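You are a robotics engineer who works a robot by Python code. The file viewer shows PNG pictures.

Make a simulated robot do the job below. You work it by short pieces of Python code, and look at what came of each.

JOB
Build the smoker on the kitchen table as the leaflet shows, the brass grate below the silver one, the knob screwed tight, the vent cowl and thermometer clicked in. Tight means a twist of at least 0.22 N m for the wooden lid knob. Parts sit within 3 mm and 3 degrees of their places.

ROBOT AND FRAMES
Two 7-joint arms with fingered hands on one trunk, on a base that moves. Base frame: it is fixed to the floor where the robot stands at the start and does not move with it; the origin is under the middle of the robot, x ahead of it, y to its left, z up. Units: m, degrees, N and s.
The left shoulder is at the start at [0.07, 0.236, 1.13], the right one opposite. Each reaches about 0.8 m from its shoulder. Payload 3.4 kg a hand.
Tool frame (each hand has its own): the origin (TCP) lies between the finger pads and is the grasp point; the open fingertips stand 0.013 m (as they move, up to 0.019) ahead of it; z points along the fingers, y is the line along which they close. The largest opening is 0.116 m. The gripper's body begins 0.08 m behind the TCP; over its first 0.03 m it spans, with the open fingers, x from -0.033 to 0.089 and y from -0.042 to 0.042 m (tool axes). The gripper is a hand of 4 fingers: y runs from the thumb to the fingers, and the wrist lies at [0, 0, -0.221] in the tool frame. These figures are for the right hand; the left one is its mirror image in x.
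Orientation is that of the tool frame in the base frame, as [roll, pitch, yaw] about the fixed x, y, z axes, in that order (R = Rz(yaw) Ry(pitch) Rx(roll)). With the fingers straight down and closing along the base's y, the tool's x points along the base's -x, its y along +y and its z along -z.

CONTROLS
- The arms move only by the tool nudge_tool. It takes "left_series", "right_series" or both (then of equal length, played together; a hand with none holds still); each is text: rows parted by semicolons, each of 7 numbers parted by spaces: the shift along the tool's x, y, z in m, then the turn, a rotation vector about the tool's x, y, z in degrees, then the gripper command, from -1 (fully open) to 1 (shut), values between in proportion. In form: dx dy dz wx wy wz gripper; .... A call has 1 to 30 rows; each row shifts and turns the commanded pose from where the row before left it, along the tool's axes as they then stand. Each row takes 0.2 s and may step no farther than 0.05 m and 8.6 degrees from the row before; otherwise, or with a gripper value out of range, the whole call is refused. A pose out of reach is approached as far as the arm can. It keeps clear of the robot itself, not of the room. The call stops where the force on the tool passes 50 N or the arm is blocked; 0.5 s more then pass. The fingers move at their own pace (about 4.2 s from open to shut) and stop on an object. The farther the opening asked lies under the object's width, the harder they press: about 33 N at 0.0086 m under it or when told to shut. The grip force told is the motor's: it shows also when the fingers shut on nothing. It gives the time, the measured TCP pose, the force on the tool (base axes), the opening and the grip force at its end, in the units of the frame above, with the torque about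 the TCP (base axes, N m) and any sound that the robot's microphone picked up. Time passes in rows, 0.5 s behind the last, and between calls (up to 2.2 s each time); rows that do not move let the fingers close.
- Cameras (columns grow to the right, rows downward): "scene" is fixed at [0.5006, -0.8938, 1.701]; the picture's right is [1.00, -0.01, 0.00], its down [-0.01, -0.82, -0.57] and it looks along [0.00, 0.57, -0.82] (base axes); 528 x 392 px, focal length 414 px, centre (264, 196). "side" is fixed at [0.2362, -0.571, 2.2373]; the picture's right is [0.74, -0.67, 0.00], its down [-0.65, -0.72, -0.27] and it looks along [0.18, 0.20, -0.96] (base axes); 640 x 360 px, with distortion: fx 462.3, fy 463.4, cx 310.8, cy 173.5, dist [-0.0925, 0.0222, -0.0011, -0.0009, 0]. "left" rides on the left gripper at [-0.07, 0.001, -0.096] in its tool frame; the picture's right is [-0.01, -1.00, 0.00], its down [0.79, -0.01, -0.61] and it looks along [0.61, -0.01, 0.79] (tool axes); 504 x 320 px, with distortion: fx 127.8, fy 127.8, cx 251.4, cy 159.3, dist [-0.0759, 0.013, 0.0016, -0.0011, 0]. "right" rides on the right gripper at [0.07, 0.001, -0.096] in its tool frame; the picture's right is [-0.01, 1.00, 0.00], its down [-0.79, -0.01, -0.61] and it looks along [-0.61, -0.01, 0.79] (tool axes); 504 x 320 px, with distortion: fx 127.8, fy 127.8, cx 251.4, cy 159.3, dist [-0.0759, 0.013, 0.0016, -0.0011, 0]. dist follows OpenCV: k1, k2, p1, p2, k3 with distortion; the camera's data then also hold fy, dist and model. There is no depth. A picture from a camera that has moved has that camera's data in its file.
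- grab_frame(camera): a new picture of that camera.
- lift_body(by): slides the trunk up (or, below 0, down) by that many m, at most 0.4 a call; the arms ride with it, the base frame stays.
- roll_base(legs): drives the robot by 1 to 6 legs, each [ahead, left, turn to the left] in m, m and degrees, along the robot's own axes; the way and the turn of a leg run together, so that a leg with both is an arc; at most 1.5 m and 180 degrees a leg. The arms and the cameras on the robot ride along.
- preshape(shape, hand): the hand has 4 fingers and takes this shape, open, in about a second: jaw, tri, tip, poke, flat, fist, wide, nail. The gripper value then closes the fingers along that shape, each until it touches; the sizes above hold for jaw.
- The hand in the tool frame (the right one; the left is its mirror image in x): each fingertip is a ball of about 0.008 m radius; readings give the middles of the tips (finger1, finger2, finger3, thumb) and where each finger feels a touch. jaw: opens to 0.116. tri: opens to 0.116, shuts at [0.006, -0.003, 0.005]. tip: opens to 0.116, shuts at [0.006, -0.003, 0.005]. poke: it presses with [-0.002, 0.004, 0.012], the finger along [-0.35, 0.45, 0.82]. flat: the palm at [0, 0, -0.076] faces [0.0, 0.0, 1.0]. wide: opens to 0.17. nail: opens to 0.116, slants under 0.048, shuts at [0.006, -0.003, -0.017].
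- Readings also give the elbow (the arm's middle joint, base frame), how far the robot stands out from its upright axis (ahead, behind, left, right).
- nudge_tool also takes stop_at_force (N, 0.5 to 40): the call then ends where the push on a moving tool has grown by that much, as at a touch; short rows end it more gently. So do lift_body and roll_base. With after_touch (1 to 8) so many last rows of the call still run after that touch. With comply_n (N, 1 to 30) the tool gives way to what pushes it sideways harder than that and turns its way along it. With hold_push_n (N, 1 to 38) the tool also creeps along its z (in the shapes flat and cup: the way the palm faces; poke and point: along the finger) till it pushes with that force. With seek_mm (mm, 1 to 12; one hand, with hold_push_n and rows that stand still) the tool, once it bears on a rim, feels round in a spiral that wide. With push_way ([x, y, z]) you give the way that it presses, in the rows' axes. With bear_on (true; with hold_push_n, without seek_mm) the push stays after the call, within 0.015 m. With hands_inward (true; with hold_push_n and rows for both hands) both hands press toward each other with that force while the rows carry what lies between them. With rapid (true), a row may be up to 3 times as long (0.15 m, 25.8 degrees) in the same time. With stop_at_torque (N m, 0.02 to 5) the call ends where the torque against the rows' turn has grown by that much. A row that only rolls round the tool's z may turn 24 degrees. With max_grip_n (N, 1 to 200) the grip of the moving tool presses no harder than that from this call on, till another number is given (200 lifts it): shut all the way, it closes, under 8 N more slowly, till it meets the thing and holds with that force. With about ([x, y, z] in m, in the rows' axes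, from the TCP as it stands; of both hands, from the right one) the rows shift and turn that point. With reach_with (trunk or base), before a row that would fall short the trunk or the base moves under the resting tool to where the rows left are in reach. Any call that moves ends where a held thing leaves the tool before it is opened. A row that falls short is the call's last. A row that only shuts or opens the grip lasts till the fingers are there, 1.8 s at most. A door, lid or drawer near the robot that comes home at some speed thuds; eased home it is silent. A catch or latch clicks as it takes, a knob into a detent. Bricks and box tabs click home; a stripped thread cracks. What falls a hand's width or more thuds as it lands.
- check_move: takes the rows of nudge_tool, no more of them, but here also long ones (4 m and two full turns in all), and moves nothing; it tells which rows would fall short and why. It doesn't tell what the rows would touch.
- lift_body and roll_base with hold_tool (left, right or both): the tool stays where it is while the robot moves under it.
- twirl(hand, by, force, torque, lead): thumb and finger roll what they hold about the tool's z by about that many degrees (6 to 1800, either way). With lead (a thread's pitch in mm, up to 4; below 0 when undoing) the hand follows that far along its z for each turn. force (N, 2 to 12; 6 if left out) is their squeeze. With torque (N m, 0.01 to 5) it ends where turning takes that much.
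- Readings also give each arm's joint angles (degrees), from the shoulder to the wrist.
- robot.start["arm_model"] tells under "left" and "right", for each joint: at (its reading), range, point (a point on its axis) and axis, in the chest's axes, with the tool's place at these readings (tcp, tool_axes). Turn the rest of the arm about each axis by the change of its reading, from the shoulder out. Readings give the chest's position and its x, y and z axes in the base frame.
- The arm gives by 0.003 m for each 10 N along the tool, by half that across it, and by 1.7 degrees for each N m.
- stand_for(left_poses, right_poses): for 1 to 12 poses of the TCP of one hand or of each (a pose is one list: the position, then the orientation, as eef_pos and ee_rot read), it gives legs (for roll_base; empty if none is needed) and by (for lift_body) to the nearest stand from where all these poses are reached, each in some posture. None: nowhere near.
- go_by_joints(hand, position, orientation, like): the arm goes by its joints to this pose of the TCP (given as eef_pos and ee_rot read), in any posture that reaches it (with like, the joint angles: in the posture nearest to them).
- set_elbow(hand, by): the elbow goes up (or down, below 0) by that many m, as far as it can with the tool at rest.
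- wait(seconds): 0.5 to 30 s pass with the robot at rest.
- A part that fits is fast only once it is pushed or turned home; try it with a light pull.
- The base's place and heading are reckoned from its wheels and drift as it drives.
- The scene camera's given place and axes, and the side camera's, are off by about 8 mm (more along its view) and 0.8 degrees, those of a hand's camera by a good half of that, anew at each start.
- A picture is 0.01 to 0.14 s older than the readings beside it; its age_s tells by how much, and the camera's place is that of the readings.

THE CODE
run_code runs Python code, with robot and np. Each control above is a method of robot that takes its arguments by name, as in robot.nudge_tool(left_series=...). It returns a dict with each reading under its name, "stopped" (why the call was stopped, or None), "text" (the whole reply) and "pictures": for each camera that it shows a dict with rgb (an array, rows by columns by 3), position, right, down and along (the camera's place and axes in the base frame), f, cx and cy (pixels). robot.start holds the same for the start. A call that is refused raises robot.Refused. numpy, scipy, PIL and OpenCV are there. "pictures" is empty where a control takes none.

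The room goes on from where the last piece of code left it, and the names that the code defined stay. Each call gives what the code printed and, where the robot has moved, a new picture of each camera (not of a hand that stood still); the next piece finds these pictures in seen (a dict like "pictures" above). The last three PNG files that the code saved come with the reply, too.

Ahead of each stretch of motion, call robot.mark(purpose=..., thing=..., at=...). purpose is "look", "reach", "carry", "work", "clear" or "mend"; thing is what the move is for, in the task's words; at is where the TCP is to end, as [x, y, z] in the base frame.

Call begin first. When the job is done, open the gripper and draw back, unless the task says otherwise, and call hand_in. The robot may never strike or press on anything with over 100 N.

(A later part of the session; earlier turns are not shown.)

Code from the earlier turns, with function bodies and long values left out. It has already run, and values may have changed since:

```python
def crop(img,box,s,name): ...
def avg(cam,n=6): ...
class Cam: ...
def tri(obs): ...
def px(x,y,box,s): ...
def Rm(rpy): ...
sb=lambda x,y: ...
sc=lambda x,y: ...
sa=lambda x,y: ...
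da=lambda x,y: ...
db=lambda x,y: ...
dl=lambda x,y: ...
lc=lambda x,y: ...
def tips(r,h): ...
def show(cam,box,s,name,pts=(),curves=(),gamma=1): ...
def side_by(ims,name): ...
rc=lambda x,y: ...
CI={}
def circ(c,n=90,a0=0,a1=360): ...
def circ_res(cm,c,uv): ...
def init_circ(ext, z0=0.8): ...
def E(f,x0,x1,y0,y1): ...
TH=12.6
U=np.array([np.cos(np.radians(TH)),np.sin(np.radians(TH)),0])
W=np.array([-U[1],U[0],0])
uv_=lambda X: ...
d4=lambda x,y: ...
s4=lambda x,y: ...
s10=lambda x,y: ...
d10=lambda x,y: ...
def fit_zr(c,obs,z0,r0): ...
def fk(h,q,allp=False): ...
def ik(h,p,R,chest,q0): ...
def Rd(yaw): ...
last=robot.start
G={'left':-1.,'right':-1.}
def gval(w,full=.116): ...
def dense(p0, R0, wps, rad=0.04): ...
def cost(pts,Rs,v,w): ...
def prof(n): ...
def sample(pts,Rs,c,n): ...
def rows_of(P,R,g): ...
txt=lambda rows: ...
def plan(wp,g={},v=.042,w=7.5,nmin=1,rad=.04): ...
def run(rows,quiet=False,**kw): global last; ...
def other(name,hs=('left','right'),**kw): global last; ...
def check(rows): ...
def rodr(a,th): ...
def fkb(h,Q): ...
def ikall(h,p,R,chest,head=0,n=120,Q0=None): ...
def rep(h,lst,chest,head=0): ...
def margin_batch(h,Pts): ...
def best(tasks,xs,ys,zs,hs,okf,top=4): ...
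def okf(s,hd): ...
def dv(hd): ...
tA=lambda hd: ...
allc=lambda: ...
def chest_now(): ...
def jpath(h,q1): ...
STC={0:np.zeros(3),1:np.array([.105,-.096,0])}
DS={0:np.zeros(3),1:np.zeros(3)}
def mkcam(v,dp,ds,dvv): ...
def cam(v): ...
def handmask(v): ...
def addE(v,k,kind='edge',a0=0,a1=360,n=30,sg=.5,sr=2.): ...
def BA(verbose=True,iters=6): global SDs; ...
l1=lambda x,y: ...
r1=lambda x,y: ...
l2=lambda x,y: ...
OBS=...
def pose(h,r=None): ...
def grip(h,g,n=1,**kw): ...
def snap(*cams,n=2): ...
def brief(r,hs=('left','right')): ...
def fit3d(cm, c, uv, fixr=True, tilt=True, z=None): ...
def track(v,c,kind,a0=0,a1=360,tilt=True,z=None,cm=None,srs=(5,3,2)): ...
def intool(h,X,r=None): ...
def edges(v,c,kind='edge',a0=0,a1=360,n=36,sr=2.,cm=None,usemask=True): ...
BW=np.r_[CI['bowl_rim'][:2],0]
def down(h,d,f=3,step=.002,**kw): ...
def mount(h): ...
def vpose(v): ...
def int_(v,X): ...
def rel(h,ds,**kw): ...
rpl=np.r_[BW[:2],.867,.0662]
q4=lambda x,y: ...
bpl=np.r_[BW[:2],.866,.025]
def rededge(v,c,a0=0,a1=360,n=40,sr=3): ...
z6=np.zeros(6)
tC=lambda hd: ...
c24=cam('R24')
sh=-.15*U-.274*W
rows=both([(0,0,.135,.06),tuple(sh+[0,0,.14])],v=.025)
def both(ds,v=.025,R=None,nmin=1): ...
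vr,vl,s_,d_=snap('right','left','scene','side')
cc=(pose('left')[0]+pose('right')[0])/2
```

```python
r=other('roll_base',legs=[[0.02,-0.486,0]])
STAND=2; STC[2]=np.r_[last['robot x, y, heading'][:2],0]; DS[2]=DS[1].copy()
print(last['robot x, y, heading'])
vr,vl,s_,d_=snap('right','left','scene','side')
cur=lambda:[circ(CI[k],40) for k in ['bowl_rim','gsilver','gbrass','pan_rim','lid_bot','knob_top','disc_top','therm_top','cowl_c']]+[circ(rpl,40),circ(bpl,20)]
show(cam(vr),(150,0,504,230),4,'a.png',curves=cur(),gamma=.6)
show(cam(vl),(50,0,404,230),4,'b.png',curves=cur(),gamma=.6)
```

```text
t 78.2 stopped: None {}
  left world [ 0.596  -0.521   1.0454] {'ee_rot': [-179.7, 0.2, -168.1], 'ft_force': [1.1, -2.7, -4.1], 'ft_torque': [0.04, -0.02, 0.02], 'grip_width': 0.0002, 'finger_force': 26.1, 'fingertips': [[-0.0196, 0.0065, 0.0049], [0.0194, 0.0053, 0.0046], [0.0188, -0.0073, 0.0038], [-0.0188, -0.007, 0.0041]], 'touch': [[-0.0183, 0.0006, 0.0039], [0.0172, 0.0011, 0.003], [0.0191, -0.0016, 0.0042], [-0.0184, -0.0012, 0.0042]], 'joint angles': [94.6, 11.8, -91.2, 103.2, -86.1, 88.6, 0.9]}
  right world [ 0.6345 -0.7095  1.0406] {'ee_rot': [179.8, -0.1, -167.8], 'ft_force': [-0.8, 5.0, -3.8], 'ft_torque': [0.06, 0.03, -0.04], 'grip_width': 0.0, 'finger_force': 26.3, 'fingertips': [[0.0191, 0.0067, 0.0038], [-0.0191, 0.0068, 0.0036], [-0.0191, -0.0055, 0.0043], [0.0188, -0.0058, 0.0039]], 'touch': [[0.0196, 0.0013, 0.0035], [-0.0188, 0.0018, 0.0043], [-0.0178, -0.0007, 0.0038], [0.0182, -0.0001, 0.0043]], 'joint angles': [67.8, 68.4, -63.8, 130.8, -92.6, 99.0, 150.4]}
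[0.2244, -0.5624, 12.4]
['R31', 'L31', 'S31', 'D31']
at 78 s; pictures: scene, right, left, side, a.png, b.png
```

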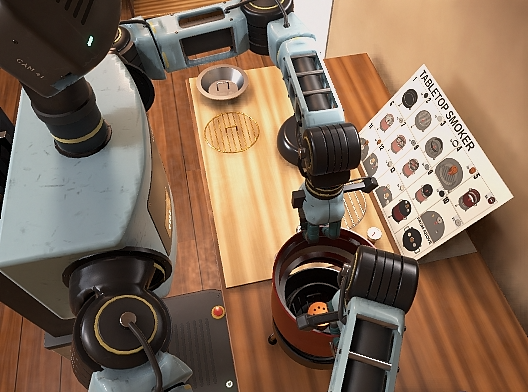

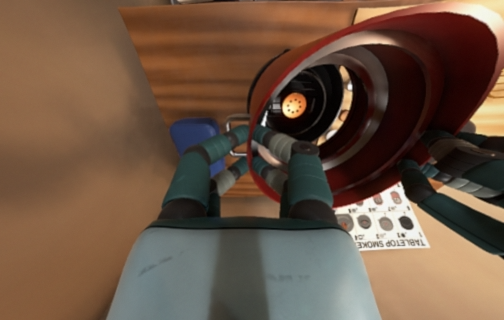

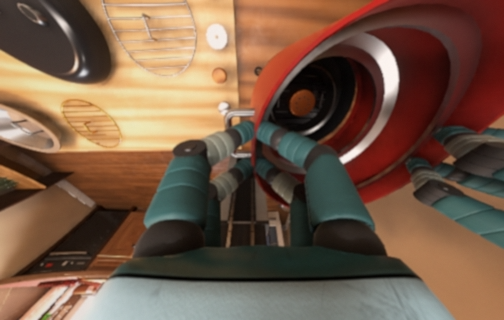

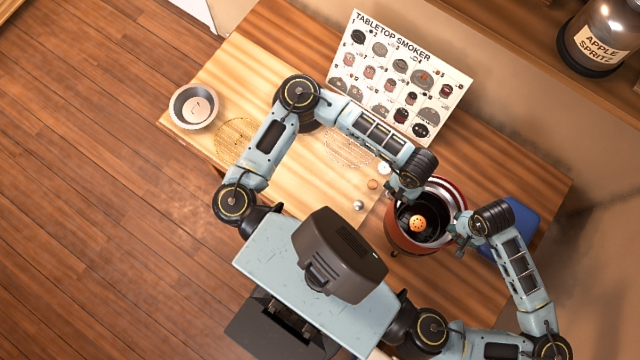

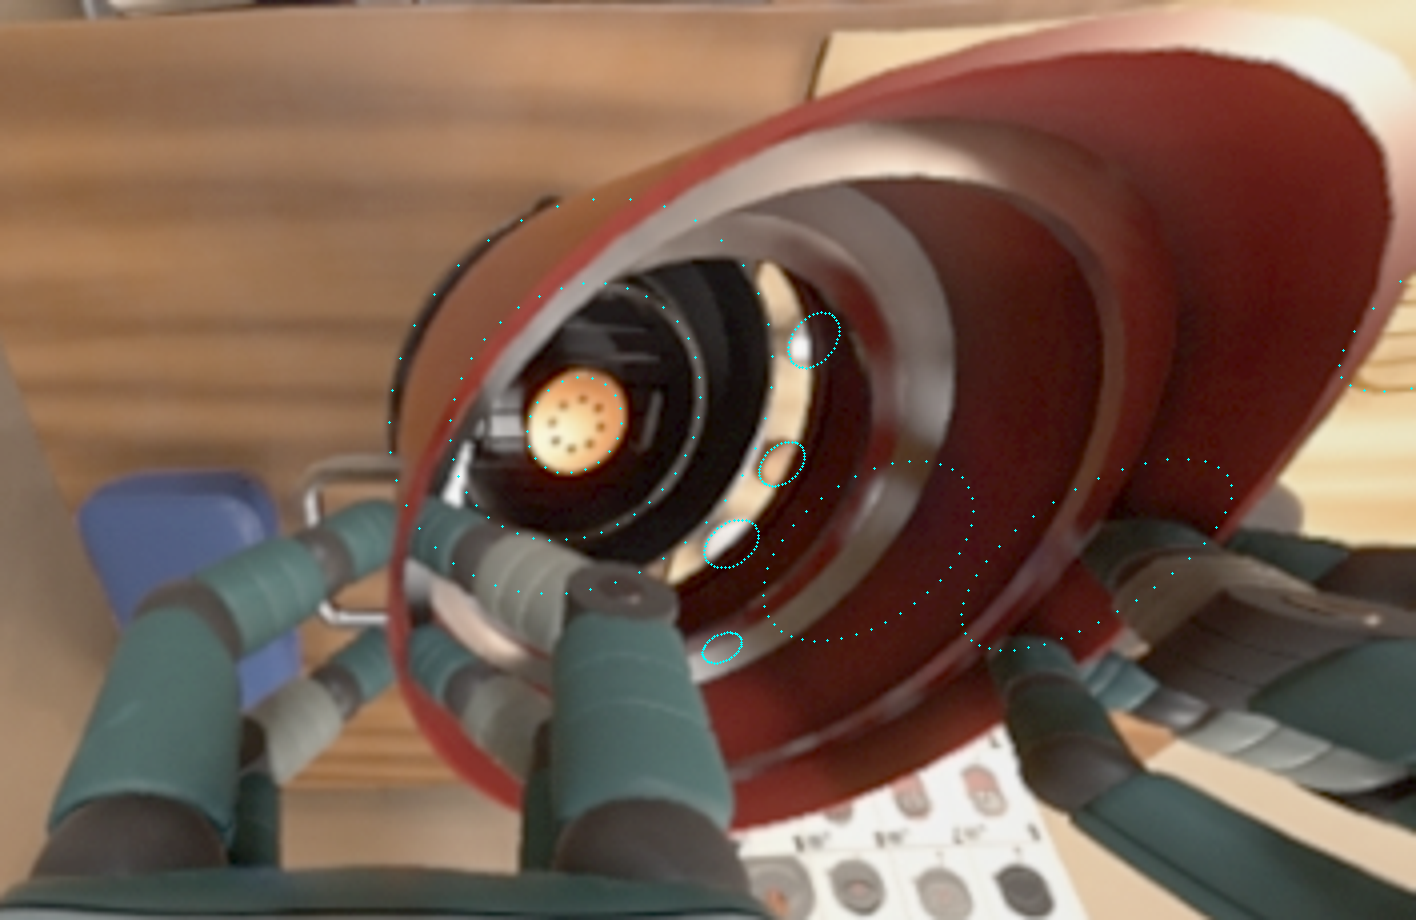

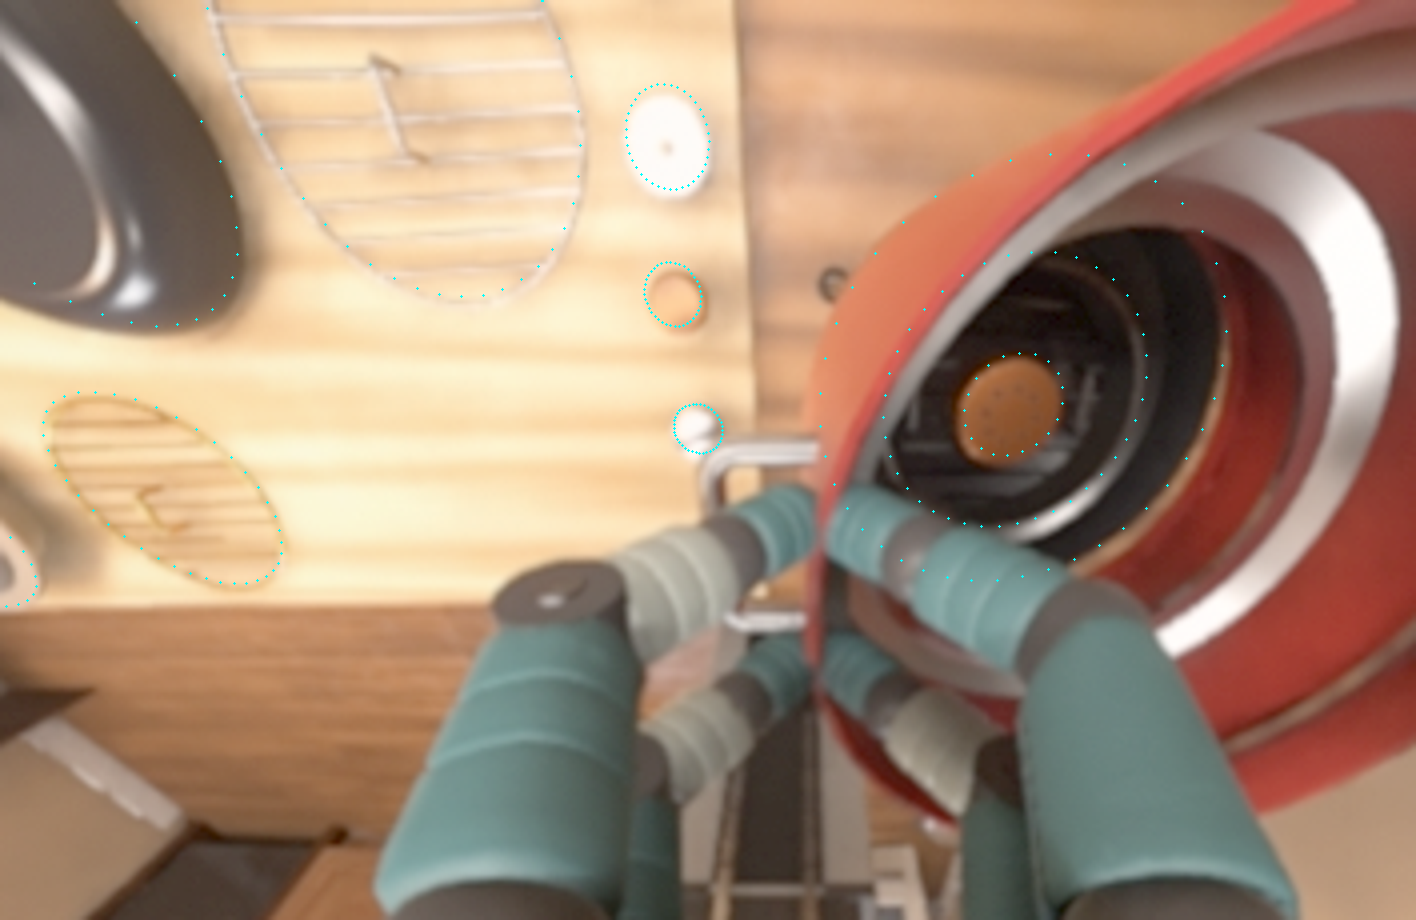

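```python
CI['box_pl']=bpl.copy(); CI['ring_pl']=rpl.copy()
for vv in ['S28','D28','R31','L31']: addE(vv,'box_pl','out-',n=16,sr=3,sg=.6)
for vv in ['S28','D28','R27','R26']: addE(vv,'ring_pl','out-',n=24,sr=2.5,sg=.6)
for vv in ['R27','R26','R22','R21']: addE(vv,'bowl_rim','out+',a0=80,a1=300,n=24,sr=2.5,sg=.6)
addE('R31','ring_pl','out-',a0=20,a1=170,n=14,sr=2); addE('R31','bowl_rim','out+',a0=40,a1=140,n=12,sr=2); addE('L31','bowl_rim','out+',a0=220,a1=290,n=10,sr=2)
addE('L31','gsilver','grey',sr=3); addE('L31','gbrass','gold',sr=3)
r31=lambda x,y:px(x,y,(150,0),4); l31=lambda x,y:px(x,y,(50,0),4)
OBS+=[('L31','disc',l31(667,149),.4),('R31','board_nr',r31(832,32),.5)]
BA(iters=5)
for k in ['bowl_rim','box_pl','ring_pl']: print(k,CI[k])
cc=(pose('left')[0]+pose('right')[0])/2; print(cc,vpose('L31')[0],vpose('R31')[0])
top=np.r_[cc+[0,0,.004],.0982]; bot=np.r_[cc+[0,0,-.13],.0982]
side_by([show(cam(s_),(255,215,385,380),6,None,curves=[circ(top,60),circ(bot,60)],gamma=.6),show(cam(d_),(375,165,480,265),9,None,curves=[circ(top,60),circ(bot,60)],gamma=.6)],'a.png')
```

```text
('dp', 'scene') [ 0.0072 -0.     -0.0006  0.0074  0.0092  0.0048] [0.0015 0.0012 0.0012 0.0013 0.0015 0.0014]
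('dp', 'side') [-0.0009 -0.0007  0.0061  0.0028  0.0013 -0.0063] [0.0026 0.0028 0.0014 0.002  0.0019 0.0014]
('dp', 'left') [-0.0024  0.0033  0.0069  0.0102  0.0024  0.0032] [0.0005 0.0005 0.0006 0.0016 0.0013 0.0012]
('dp', 'right') [ 0.0023  0.0034 -0.0077  0.0025  0.0044  0.0003] [0.0005 0.0005 0.0006 0.0012 0.001  0.001 ]
('ds', 0) [-0. -0. -0.] [0. 0. 0.]
('ds', 1) [-0.0009  0.0013  0.0013] [0.0006 0.0007 0.0013]
('ds', 2) [ 0.0008  0.0021 -0.0016] [0.0009 0.0011 0.002 ]
dv {'L0': [-0.2, -0.2, -0.4, 0.7, 0.2, -0.7], 'L1': [-0.6, -0.5, 0.1, -0.9, 1.0, 0.5], 'L2': [0.2, -0.2, 0.7, -0.7, -0.5, 0.6], 'L28': [-0.6, 0.1, -0.2, 0.1, 0.6, -0.3], 'L31': [0.5, 0.1, 0.1, 0.6, -0.8, 0.2], 'R0': [-0.4, 0.1, 0.6, 0.6, -0.3, 0.6], 'R1': [0.1, 0.1, 0.3, -0.1, -1.3, -0.1], 'R17': [-0.5, -0.4, 0.2, -0.6, 0.4, 0.8], 'R2': [-0.6, 0.5, 0.4, 1.7, 1.0, 0.6], 'R21': [0.1, -0.7, 0.1, -0.4, -0.1, -0.2], 'R22': [0.2, 0.6, -0.1, 0.4, -0.1, 0.1], 'R26': [0.3, -0.1, -0.0, 0.0, -0.1, -0.0], 'R27': [0.3, 0.6, -0.4, 0.2, -0.2, 0.2], 'R28': [0.8, -0.6, -0.8, -0.8, -0.6, -0.4], 'R3': [0.4, 0.5, -0.4, -1.0, 0.3, -1.7], 'R31': [-0.5, -0.1, 0.1, 0.0, 0.9, 0.2]}
 bad ('R31', ('c', 'bowl_rim'), 3) 0.66
 bad ('R3', ('c', 'gbrass'), 6) 0.68
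 bad ('R3', ('c', 'gsilver'), 7) 0.59
 bad ('L0', ('p', 'box'), 141) 0.8
 bad ('L0', None, 147) 1.35
bowl_rim [ 0.6183 -0.6199  0.8752  0.0985]
box_pl [ 0.6167 -0.6194  0.8655  0.0256]
ring_pl [ 0.619  -0.6187  0.8653  0.0675]
[ 0.6165 -0.6158  1.043 ] [ 0.5968 -0.5217  1.0444] [ 0.6369 -0.7096  1.0411]
at 78 s; pictures: a.png
```

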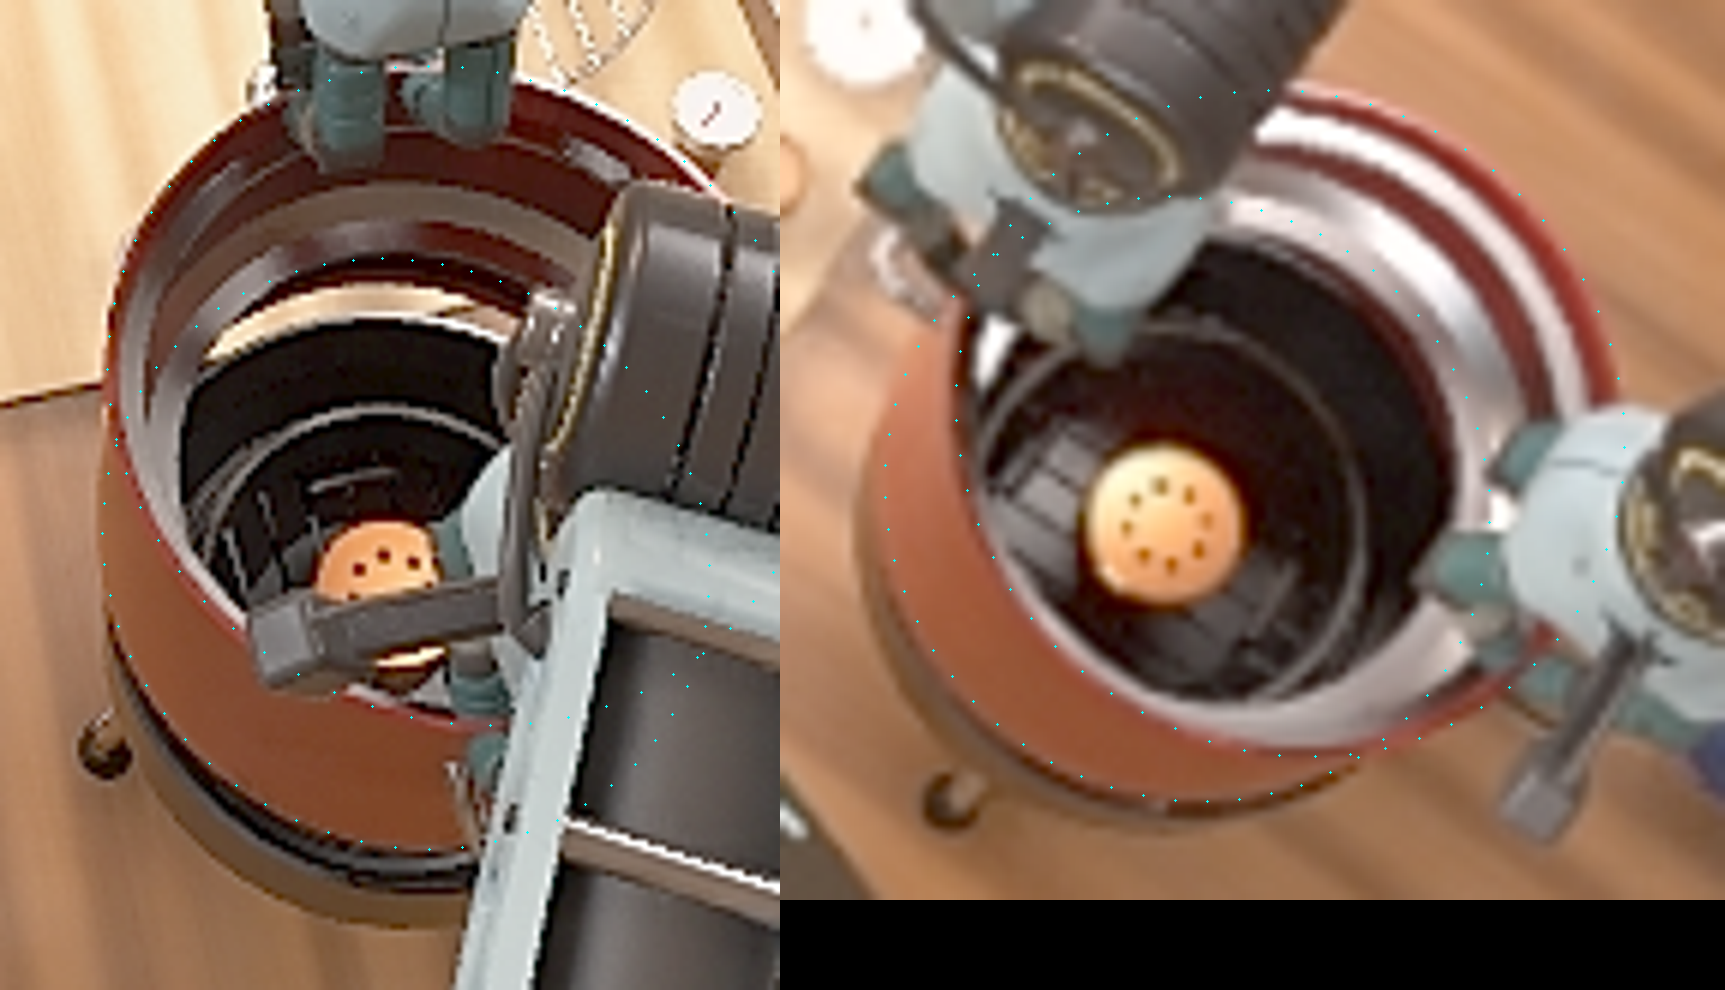

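```python
rows=both([(.0020,-.0040,-.021)],v=.008)
n=len(rows['left'])
for rw in rows['left']: rw[2]+=.0018/n; rw[1]-=.0006/n
for rw in rows['right']: rw[1]+=.0006/n
r=run(rows)
vr,vl,s_,d_=snap('right','left','scene','side')
cc=(pose('left')[0]+pose('right')[0]+vpose(vl)[0]+vpose(vr)[0])/4; print(cc)
top=np.r_[BW[:2],cc[2]+.004,.0982]; bot=np.r_[BW[:2],cc[2]-.131,.0982]
side_by([show(cam(s_),(255,215,385,380),6,None,curves=[circ(top,60),circ(bot,60)],gamma=.6),show(cam(d_),(375,165,480,265),9,None,curves=[circ(top,60),circ(bot,60)],gamma=.6)],'a.png')
side_by([show(cam(vr),(235,35,385,165),6,None,curves=[circ(CI['bowl_rim']),circ(CI['box_pl'],20)],gamma=.45),show(cam(vl),(240,35,390,165),6,None,curves=[circ(CI['bowl_rim']),circ(CI['box_pl'],20)],gamma=.45)],'b.png')
```

```text
t 79.7 stopped: None {}
  left world [ 0.5989 -0.5259  1.0221] {'ee_rot': [180.0, 0.2, -168.2], 'ft_force': [-0.8, 2.2, -2.7], 'ft_torque': [-0.02, -0.01, -0.01], 'grip_width': 0.0002, 'finger_force': 26.2, 'fingertips': [[-0.0196, 0.0065, 0.0049], [0.0194, 0.0053, 0.0046], [0.0187, -0.0061, 0.0041], [-0.0191, -0.0061, 0.0037]], 'touch': [[-0.0187, 0.0016, 0.0047], [0.0177, 0.001, 0.0046], [0.0195, -0.0024, 0.0038], [-0.0187, -0.001, 0.0032]], 'joint angles': [92.6, 10.7, -93.4, 102.2, -88.6, 86.5, 0.9], "joints allow a turn about the tool's z of": [170.0, -170.0]}
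  right world [ 0.6372 -0.7145  1.0188] {'ee_rot': [179.8, -0.1, -167.9], 'ft_force': [0.7, -1.8, -3.1], 'ft_torque': [0.0, 0.04, 0.0], 'grip_width': 0.0, 'finger_force': 26.9, 'fingertips': [[0.0191, 0.0067, 0.0038], [-0.0191, 0.0068, 0.0036], [-0.0191, -0.0055, 0.0043], [0.0188, -0.0058, 0.0039]], 'touch': [[0.0196, 0.0026, 0.0044], [-0.0186, 0.0019, 0.0036], [-0.0181, -0.0011, 0.0037], [0.0179, -0.0013, 0.0038]], 'joint angles': [65.2, 69.2, -65.4, 130.6, -95.7, 96.4, 149.4], "joints allow a turn about the tool's z of": [20.0, -320.0]}
['R32', 'L32', 'S32', 'D32']
[ 0.6187 -0.6205  1.0204]
at 80 s; pictures: scene, right, left, side, a.png, b.png
```

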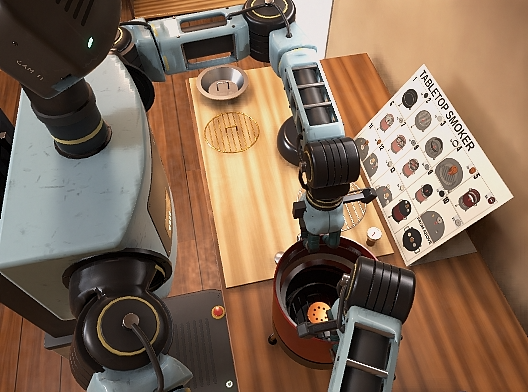

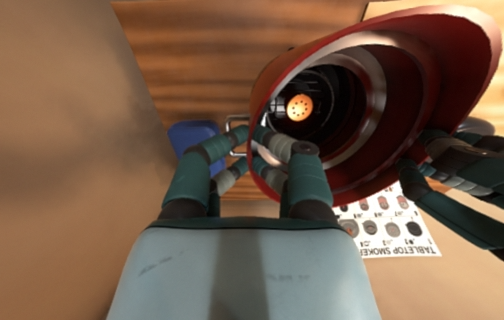

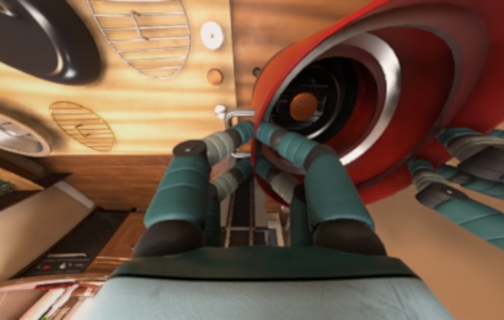

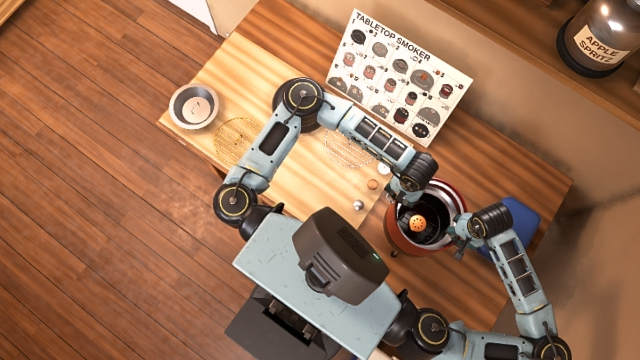

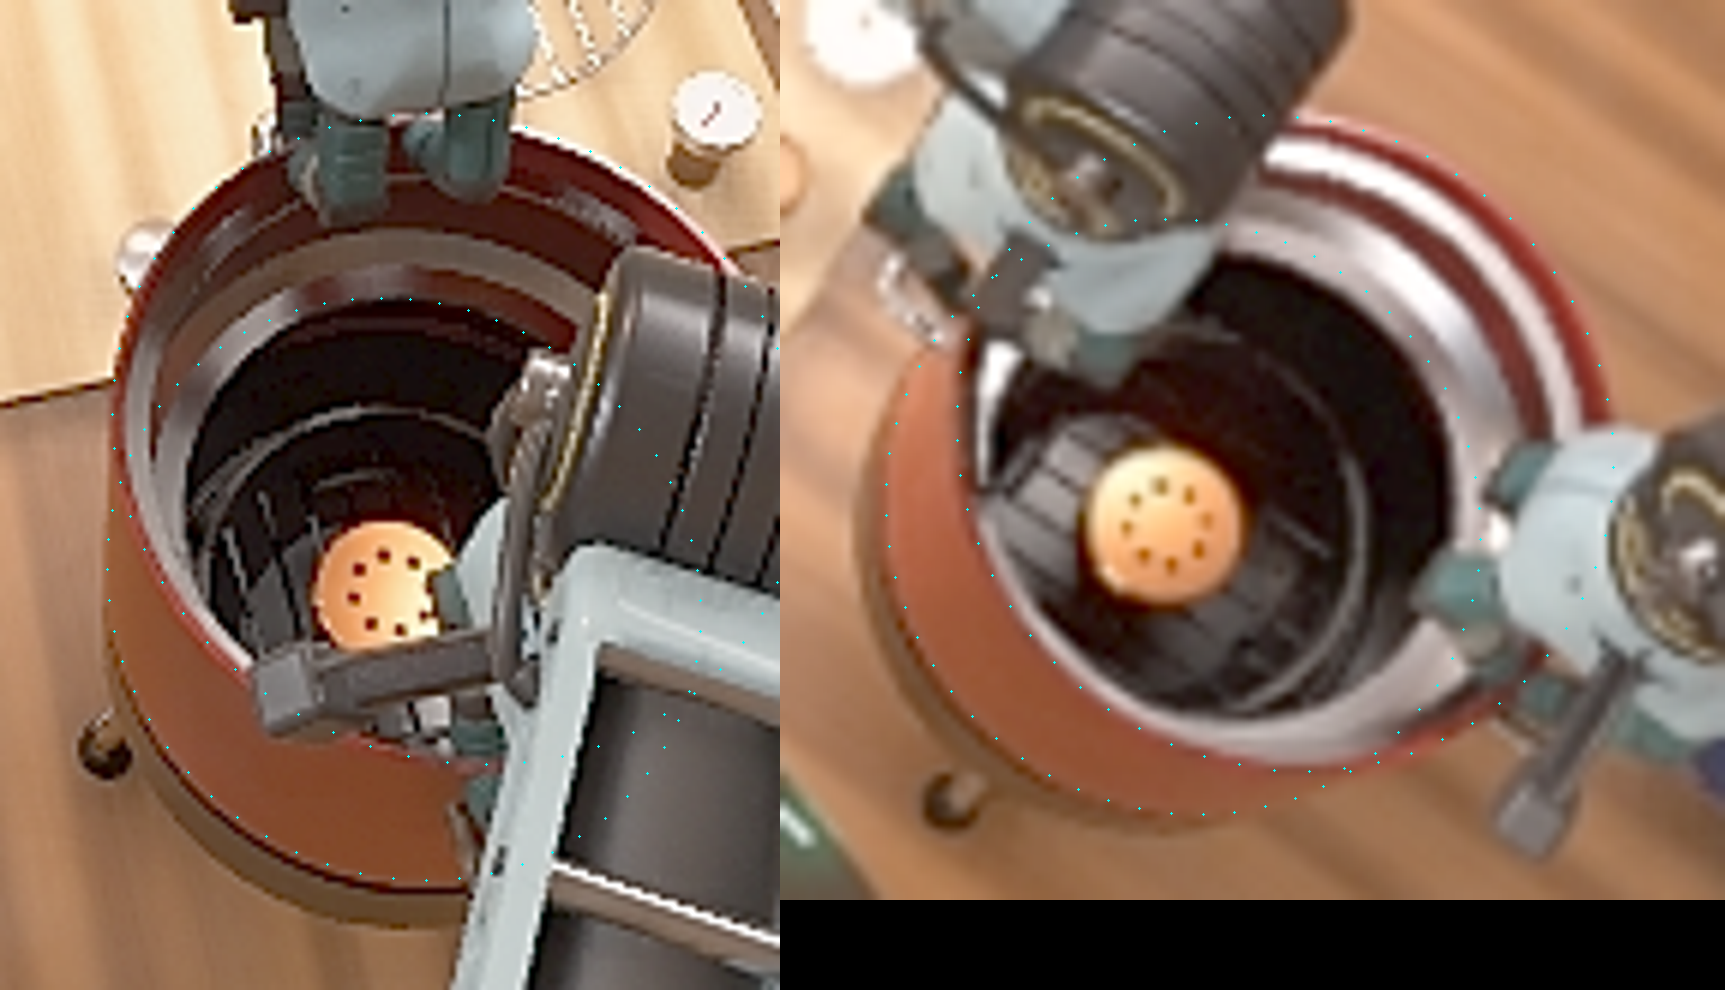

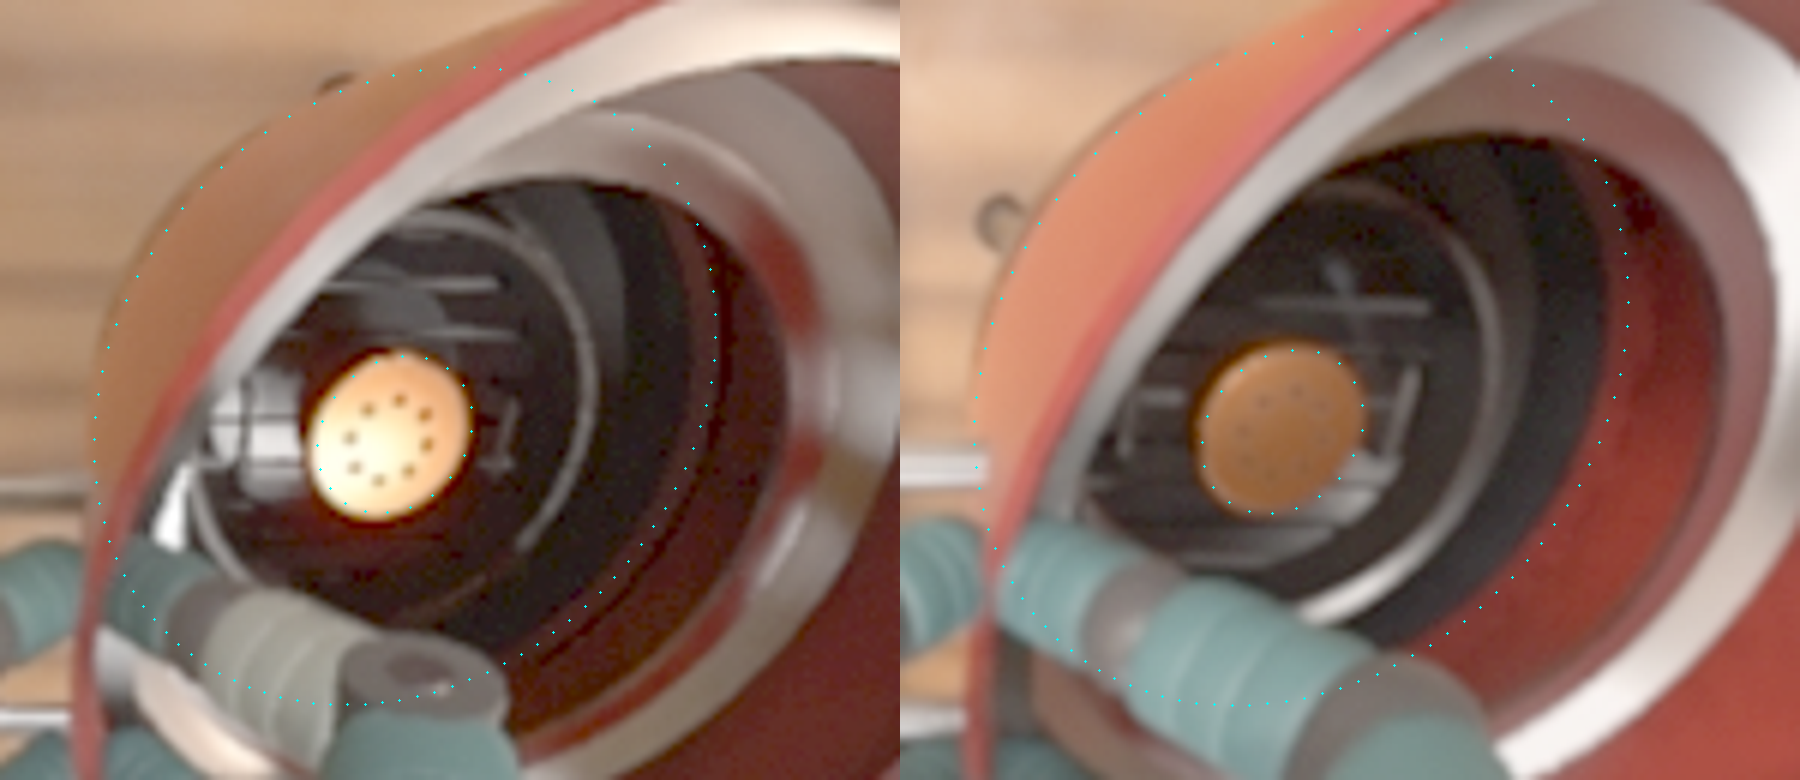

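```python
r=run({h:[np.r_[0,0,.0022,0,0,0,1]]*10 for h in('left','right')},stop_at_force=6)
vr,vl,s_,d_=snap('right','left','scene','side')
cc=(pose('left')[0]+pose('right')[0]+vpose(vl)[0]+vpose(vr)[0])/4; print(cc)
top=np.r_[BW[:2],cc[2]+.004,.0982]
side_by([show(cam(s_),(255,215,385,380),6,None,curves=[circ(top,60),circ(CI['bowl_rim'],60)],gamma=.6),show(cam(d_),(375,165,480,265),9,None,curves=[circ(top,60),circ(CI['bowl_rim'],60)],gamma=.6)],'a.png')
```

```text
t 81.9 stopped: stopped in row 9 (right hand): the force on the tool changed by as much as was asked; the commanded pose now lies on the row's line, as far along as the tool got {'stopped in row 9 (right hand)': "the force on the tool changed by as much as was asked; the commanded pose now lies on the row's line, as far along as the tool got"}
  left world [ 0.5993 -0.5254  1.0081] {'ee_rot': [180.0, 0.3, -168.1], 'ft_force': [-1.1, 3.0, -1.7], 'ft_torque': [0.0, -0.06, 0.08], 'grip_width': 0.0002, 'finger_force': 25.6, 'fingertips': [[-0.0196, 0.0065, 0.0049], [0.0194, 0.0053, 0.0046], [0.0187, -0.0061, 0.0041], [-0.0179, -0.0063, 0.0036]], 'touch': [[-0.0176, 0.0031, 0.0036], [0.018, 0.0019, 0.004], [0.0192, -0.0018, 0.0041], [-0.019, -0.0018, 0.0036]], 'joint angles': [91.4, 10.5, -94.7, 101.8, -90.0, 85.4, 0.9], "joints allow a turn about the tool's z of": [170.0, -170.0]}
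  right world [ 0.6377 -0.7142  1.0061] {'ee_rot': [179.8, 0.0, -167.9], 'ft_force': [-0.8, -3.2, 0.3], 'ft_torque': [-0.01, 0.03, -0.03], 'grip_width': 0.0, 'finger_force': 26.0, 'fingertips': [[0.0191, 0.0067, 0.0038], [-0.0185, 0.0063, 0.0037], [-0.0191, -0.0055, 0.0043], [0.0188, -0.0058, 0.0039]], 'touch': [[0.0185, 0.0021, 0.004], [-0.0191, 0.0021, 0.0036], [-0.0178, -0.0015, 0.004], [0.0182, -0.0014, 0.004]], 'joint angles': [63.7, 69.2, -66.4, 130.2, -97.8, 94.7, 148.9], "joints allow a turn about the tool's z of": [20.0, -320.0]}
['R33', 'L33', 'S33', 'D33']
[ 0.6192 -0.6204  1.0066]
at 82 s; pictures: scene, right, left, side, a.png
```

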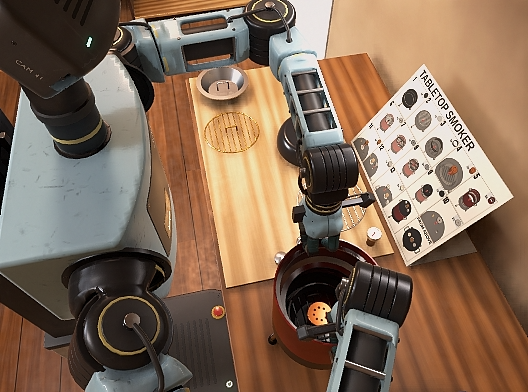

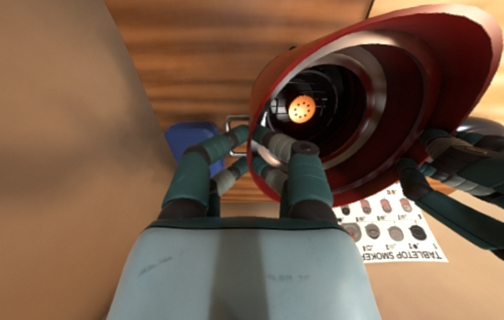

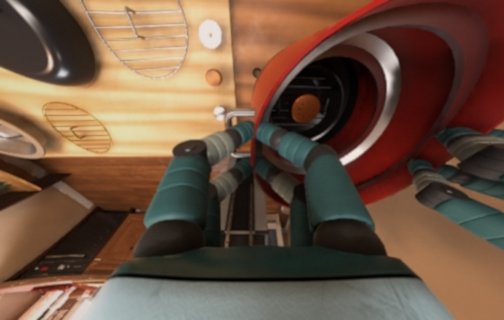

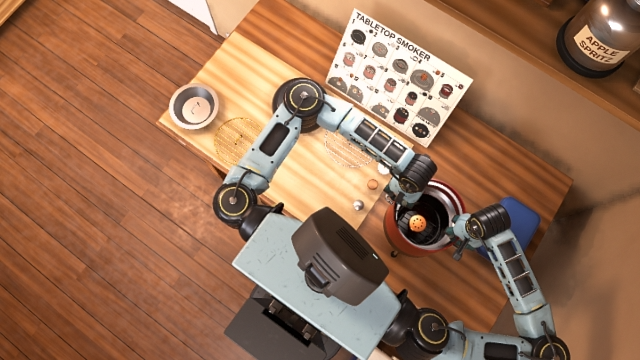

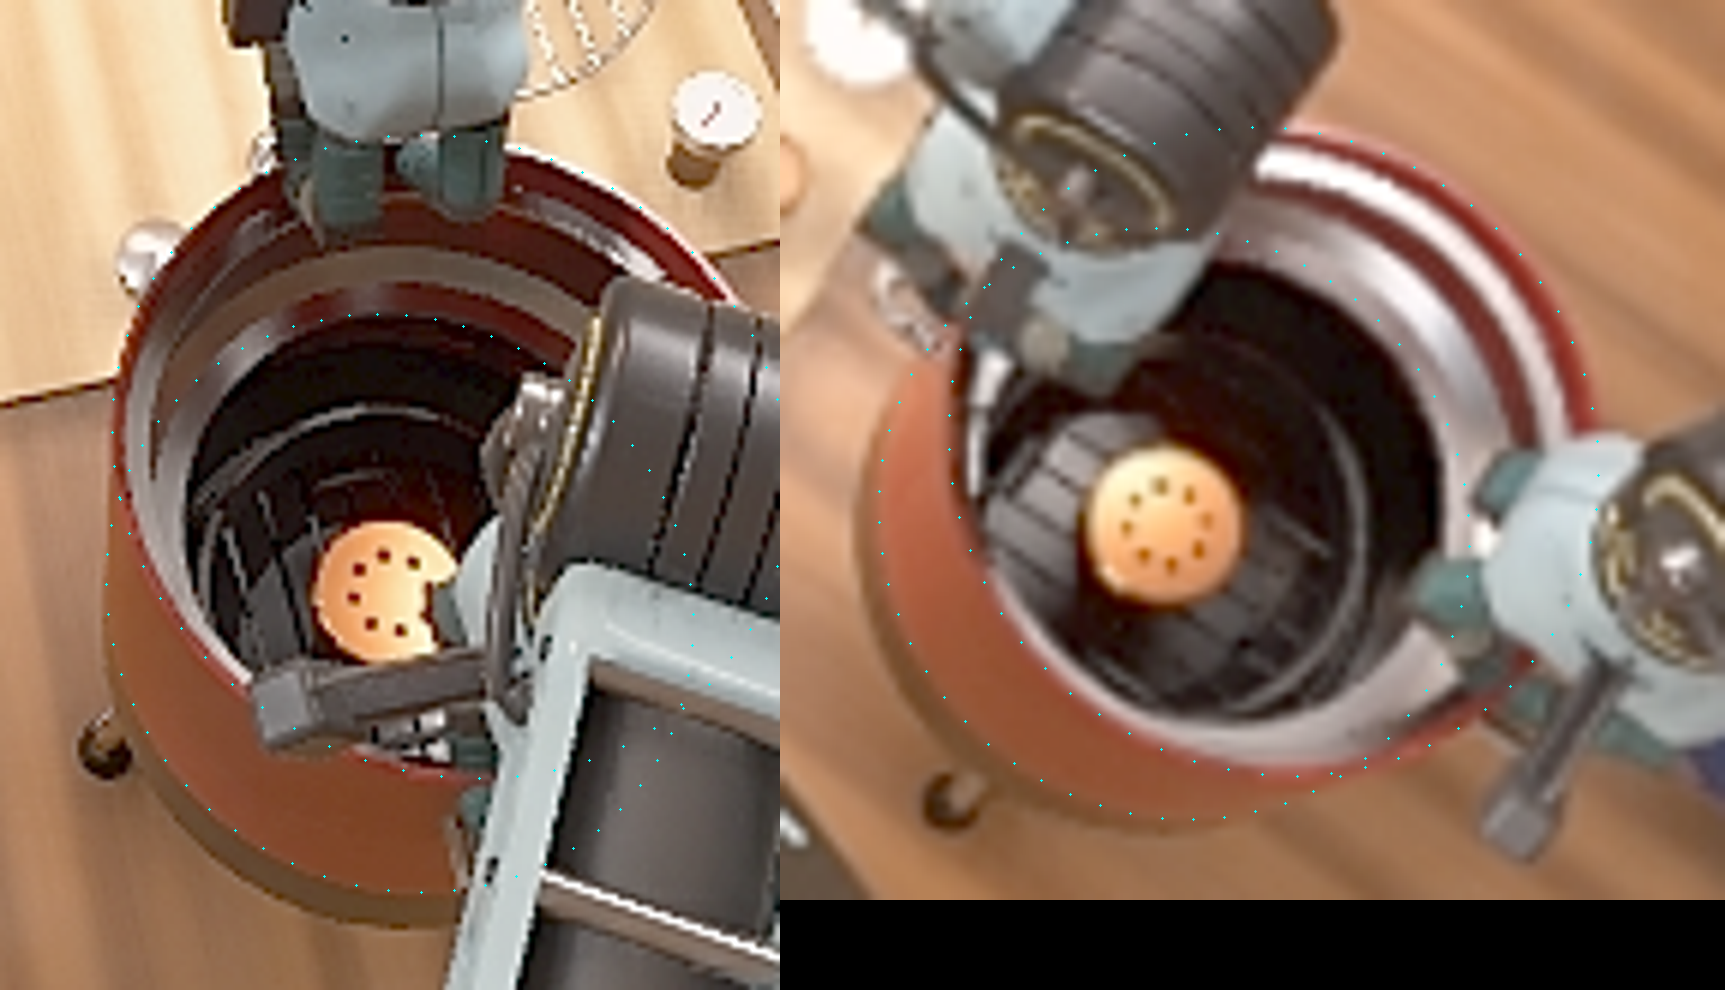

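```python
robot.mark(purpose='clear',thing='red barrel',at=list(BW-W*.2+[0,0,1.1]))
r=run({'left':[np.r_[z6,gval(.018)]],'right':[np.r_[z6,gval(.018,.17)]]})
PN=np.r_[CI['pan_rim'][:2],0]
pl=pose('left')[0]; pr=pose('right')[0]
rows=plan({'left':[(pl+[0,0,.05],None,.03),(pl+W*.15+[0,0,.04],None,.08),(PN-U*.019-W*.03+[0,0,.90],None,.05),(PN-U*.019+[0,0,.835],Rd(TH))]})
rr=plan({'right':[(pr+[0,0,.055],None,.03),(BW-W*.205+U*.0+[0,0,1.11],Rd(TH+20))]},v=.02)['right']
rows['right']=rr+[np.r_[z6,G['right']]]*(len(rows['left'])-len(rr))
check(rows)
```

```text
t 83.9 stopped: None {}
  left world [ 0.5996 -0.5256  1.0083] {'ee_rot': [180.0, 0.2, -168.2], 'ft_force': [-0.8, -0.4, -0.6], 'mean force': [-0.06, 0.64, 0.15], 'ft_torque': [-0.01, 0.01, -0.01], 'grip_width': 0.0196, 'finger_force': 0.0, 'fingertips': [[-0.019, 0.0179, 0.0056], [0.019, 0.0172, 0.0053], [0.0196, -0.0171, 0.0039], [-0.0179, -0.017, 0.0036]], 'joint angles': [91.3, 10.7, -94.8, 102.0, -90.1, 85.2, 0.7], "joints allow a turn about the tool's z of": [170.0, -170.0]}
  right world [ 0.6383 -0.7119  1.0048] {'ee_rot': [179.8, 0.0, -167.9], 'ft_force': [-0.2, -0.1, 0.4], 'mean force': [0.12, -0.43, -0.08], 'ft_torque': [-0.01, -0.02, -0.02], 'grip_width': 0.0194, 'finger_force': 0.0, 'fingertips': [[0.0191, 0.017, 0.0043], [-0.0191, 0.0165, 0.0049], [-0.0185, -0.0172, 0.0037], [0.0185, -0.0169, 0.004]], 'joint angles': [63.5, 68.7, -66.6, 130.2, -98.2, 94.7, 149.4], "joints allow a turn about the tool's z of": [20.0, -320.0]}
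22 rows: every row is in reach
left fingertips at the last pose, as now bent (base frame): [[0.357, 0.179, 0.827], [0.32, 0.171, 0.827], [0.328, 0.138, 0.828], [0.364, 0.146, 0.828]]
right fingertips at the last pose, as now bent (base frame): [[0.637, -0.818, 1.106], [0.669, -0.797, 1.105], [0.687, -0.826, 1.106], [0.655, -0.846, 1.106]]
at 84 s; pictures: scene, right, left, side
```

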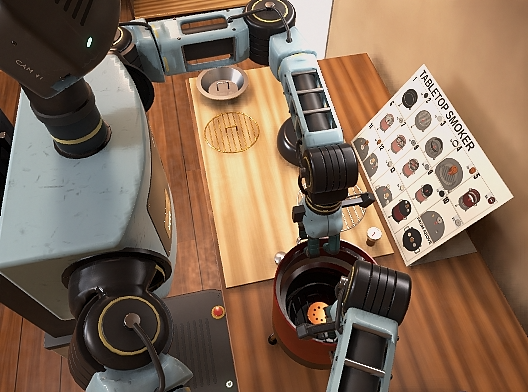

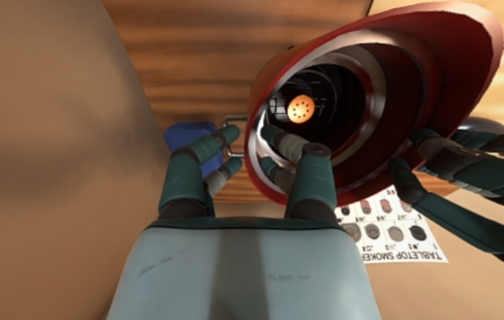

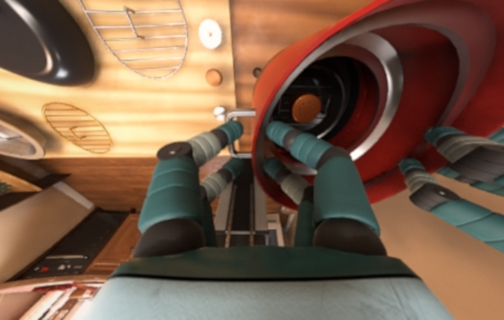

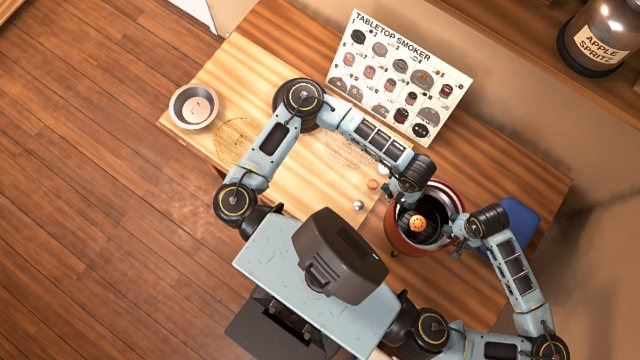

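```python
robot.mark(purpose='reach',thing='water pan',at=list(PN-U*.019+[0,0,.8]))
r=run(rows)
vr,vl,s_,d_=snap('right','left','scene','side')
top=np.r_[BW[:2],1.009,.0982]
show(cam(vl),(120,20,390,230),5,'a.png',curves=[circ(CI['pan_rim'])],gamma=1.5)
side_by([show(cam(s_),(255,215,385,380),6,None,curves=[circ(top,60),circ(CI['bowl_rim'],60)],gamma=.6),show(cam(d_),(375,165,480,265),9,None,curves=[circ(top,60),circ(CI['bowl_rim'],60)],gamma=.6)],'b.png')
```

```text
t 89.9 stopped: None {}
  left world [0.3461 0.1604 0.8314] {'ee_rot': [-179.9, 0.1, -167.2], 'ft_force': [-0.5, -0.3, -0.8], 'ft_torque': [0.01, -0.02, -0.04], 'grip_width': 0.0196, 'finger_force': 0.2, 'fingertips': [[-0.019, 0.0179, 0.0056], [0.019, 0.0172, 0.0053], [0.0196, -0.0171, 0.0039], [-0.0179, -0.017, 0.0036]], 'joint angles': [81.0, 91.7, -124.6, 63.4, -66.4, 51.9, -126.2], "joints allow a turn about the tool's z of": [40.0, -290.0]}
  right world [ 0.6624 -0.8204  1.1095] {'ee_rot': [180.0, 0.0, -147.3], 'ft_force': [-0.5, 1.4, 0.1], 'ft_torque': [0.04, -0.03, 0.02], 'grip_width': 0.0194, 'finger_force': 0.0, 'fingertips': [[0.0191, 0.017, 0.0043], [-0.0191, 0.0165, 0.0049], [-0.0185, -0.0172, 0.0037], [0.0185, -0.0169, 0.004]], 'joint angles': [74.3, 85.2, -58.3, 122.5, -82.3, 104.1, 107.5], "joints allow a turn about the tool's z of": [60.0, -280.0]}
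['R34', 'L34', 'S34', 'D34']
at 90 s; pictures: scene, right, left, side, a.png, b.png
```

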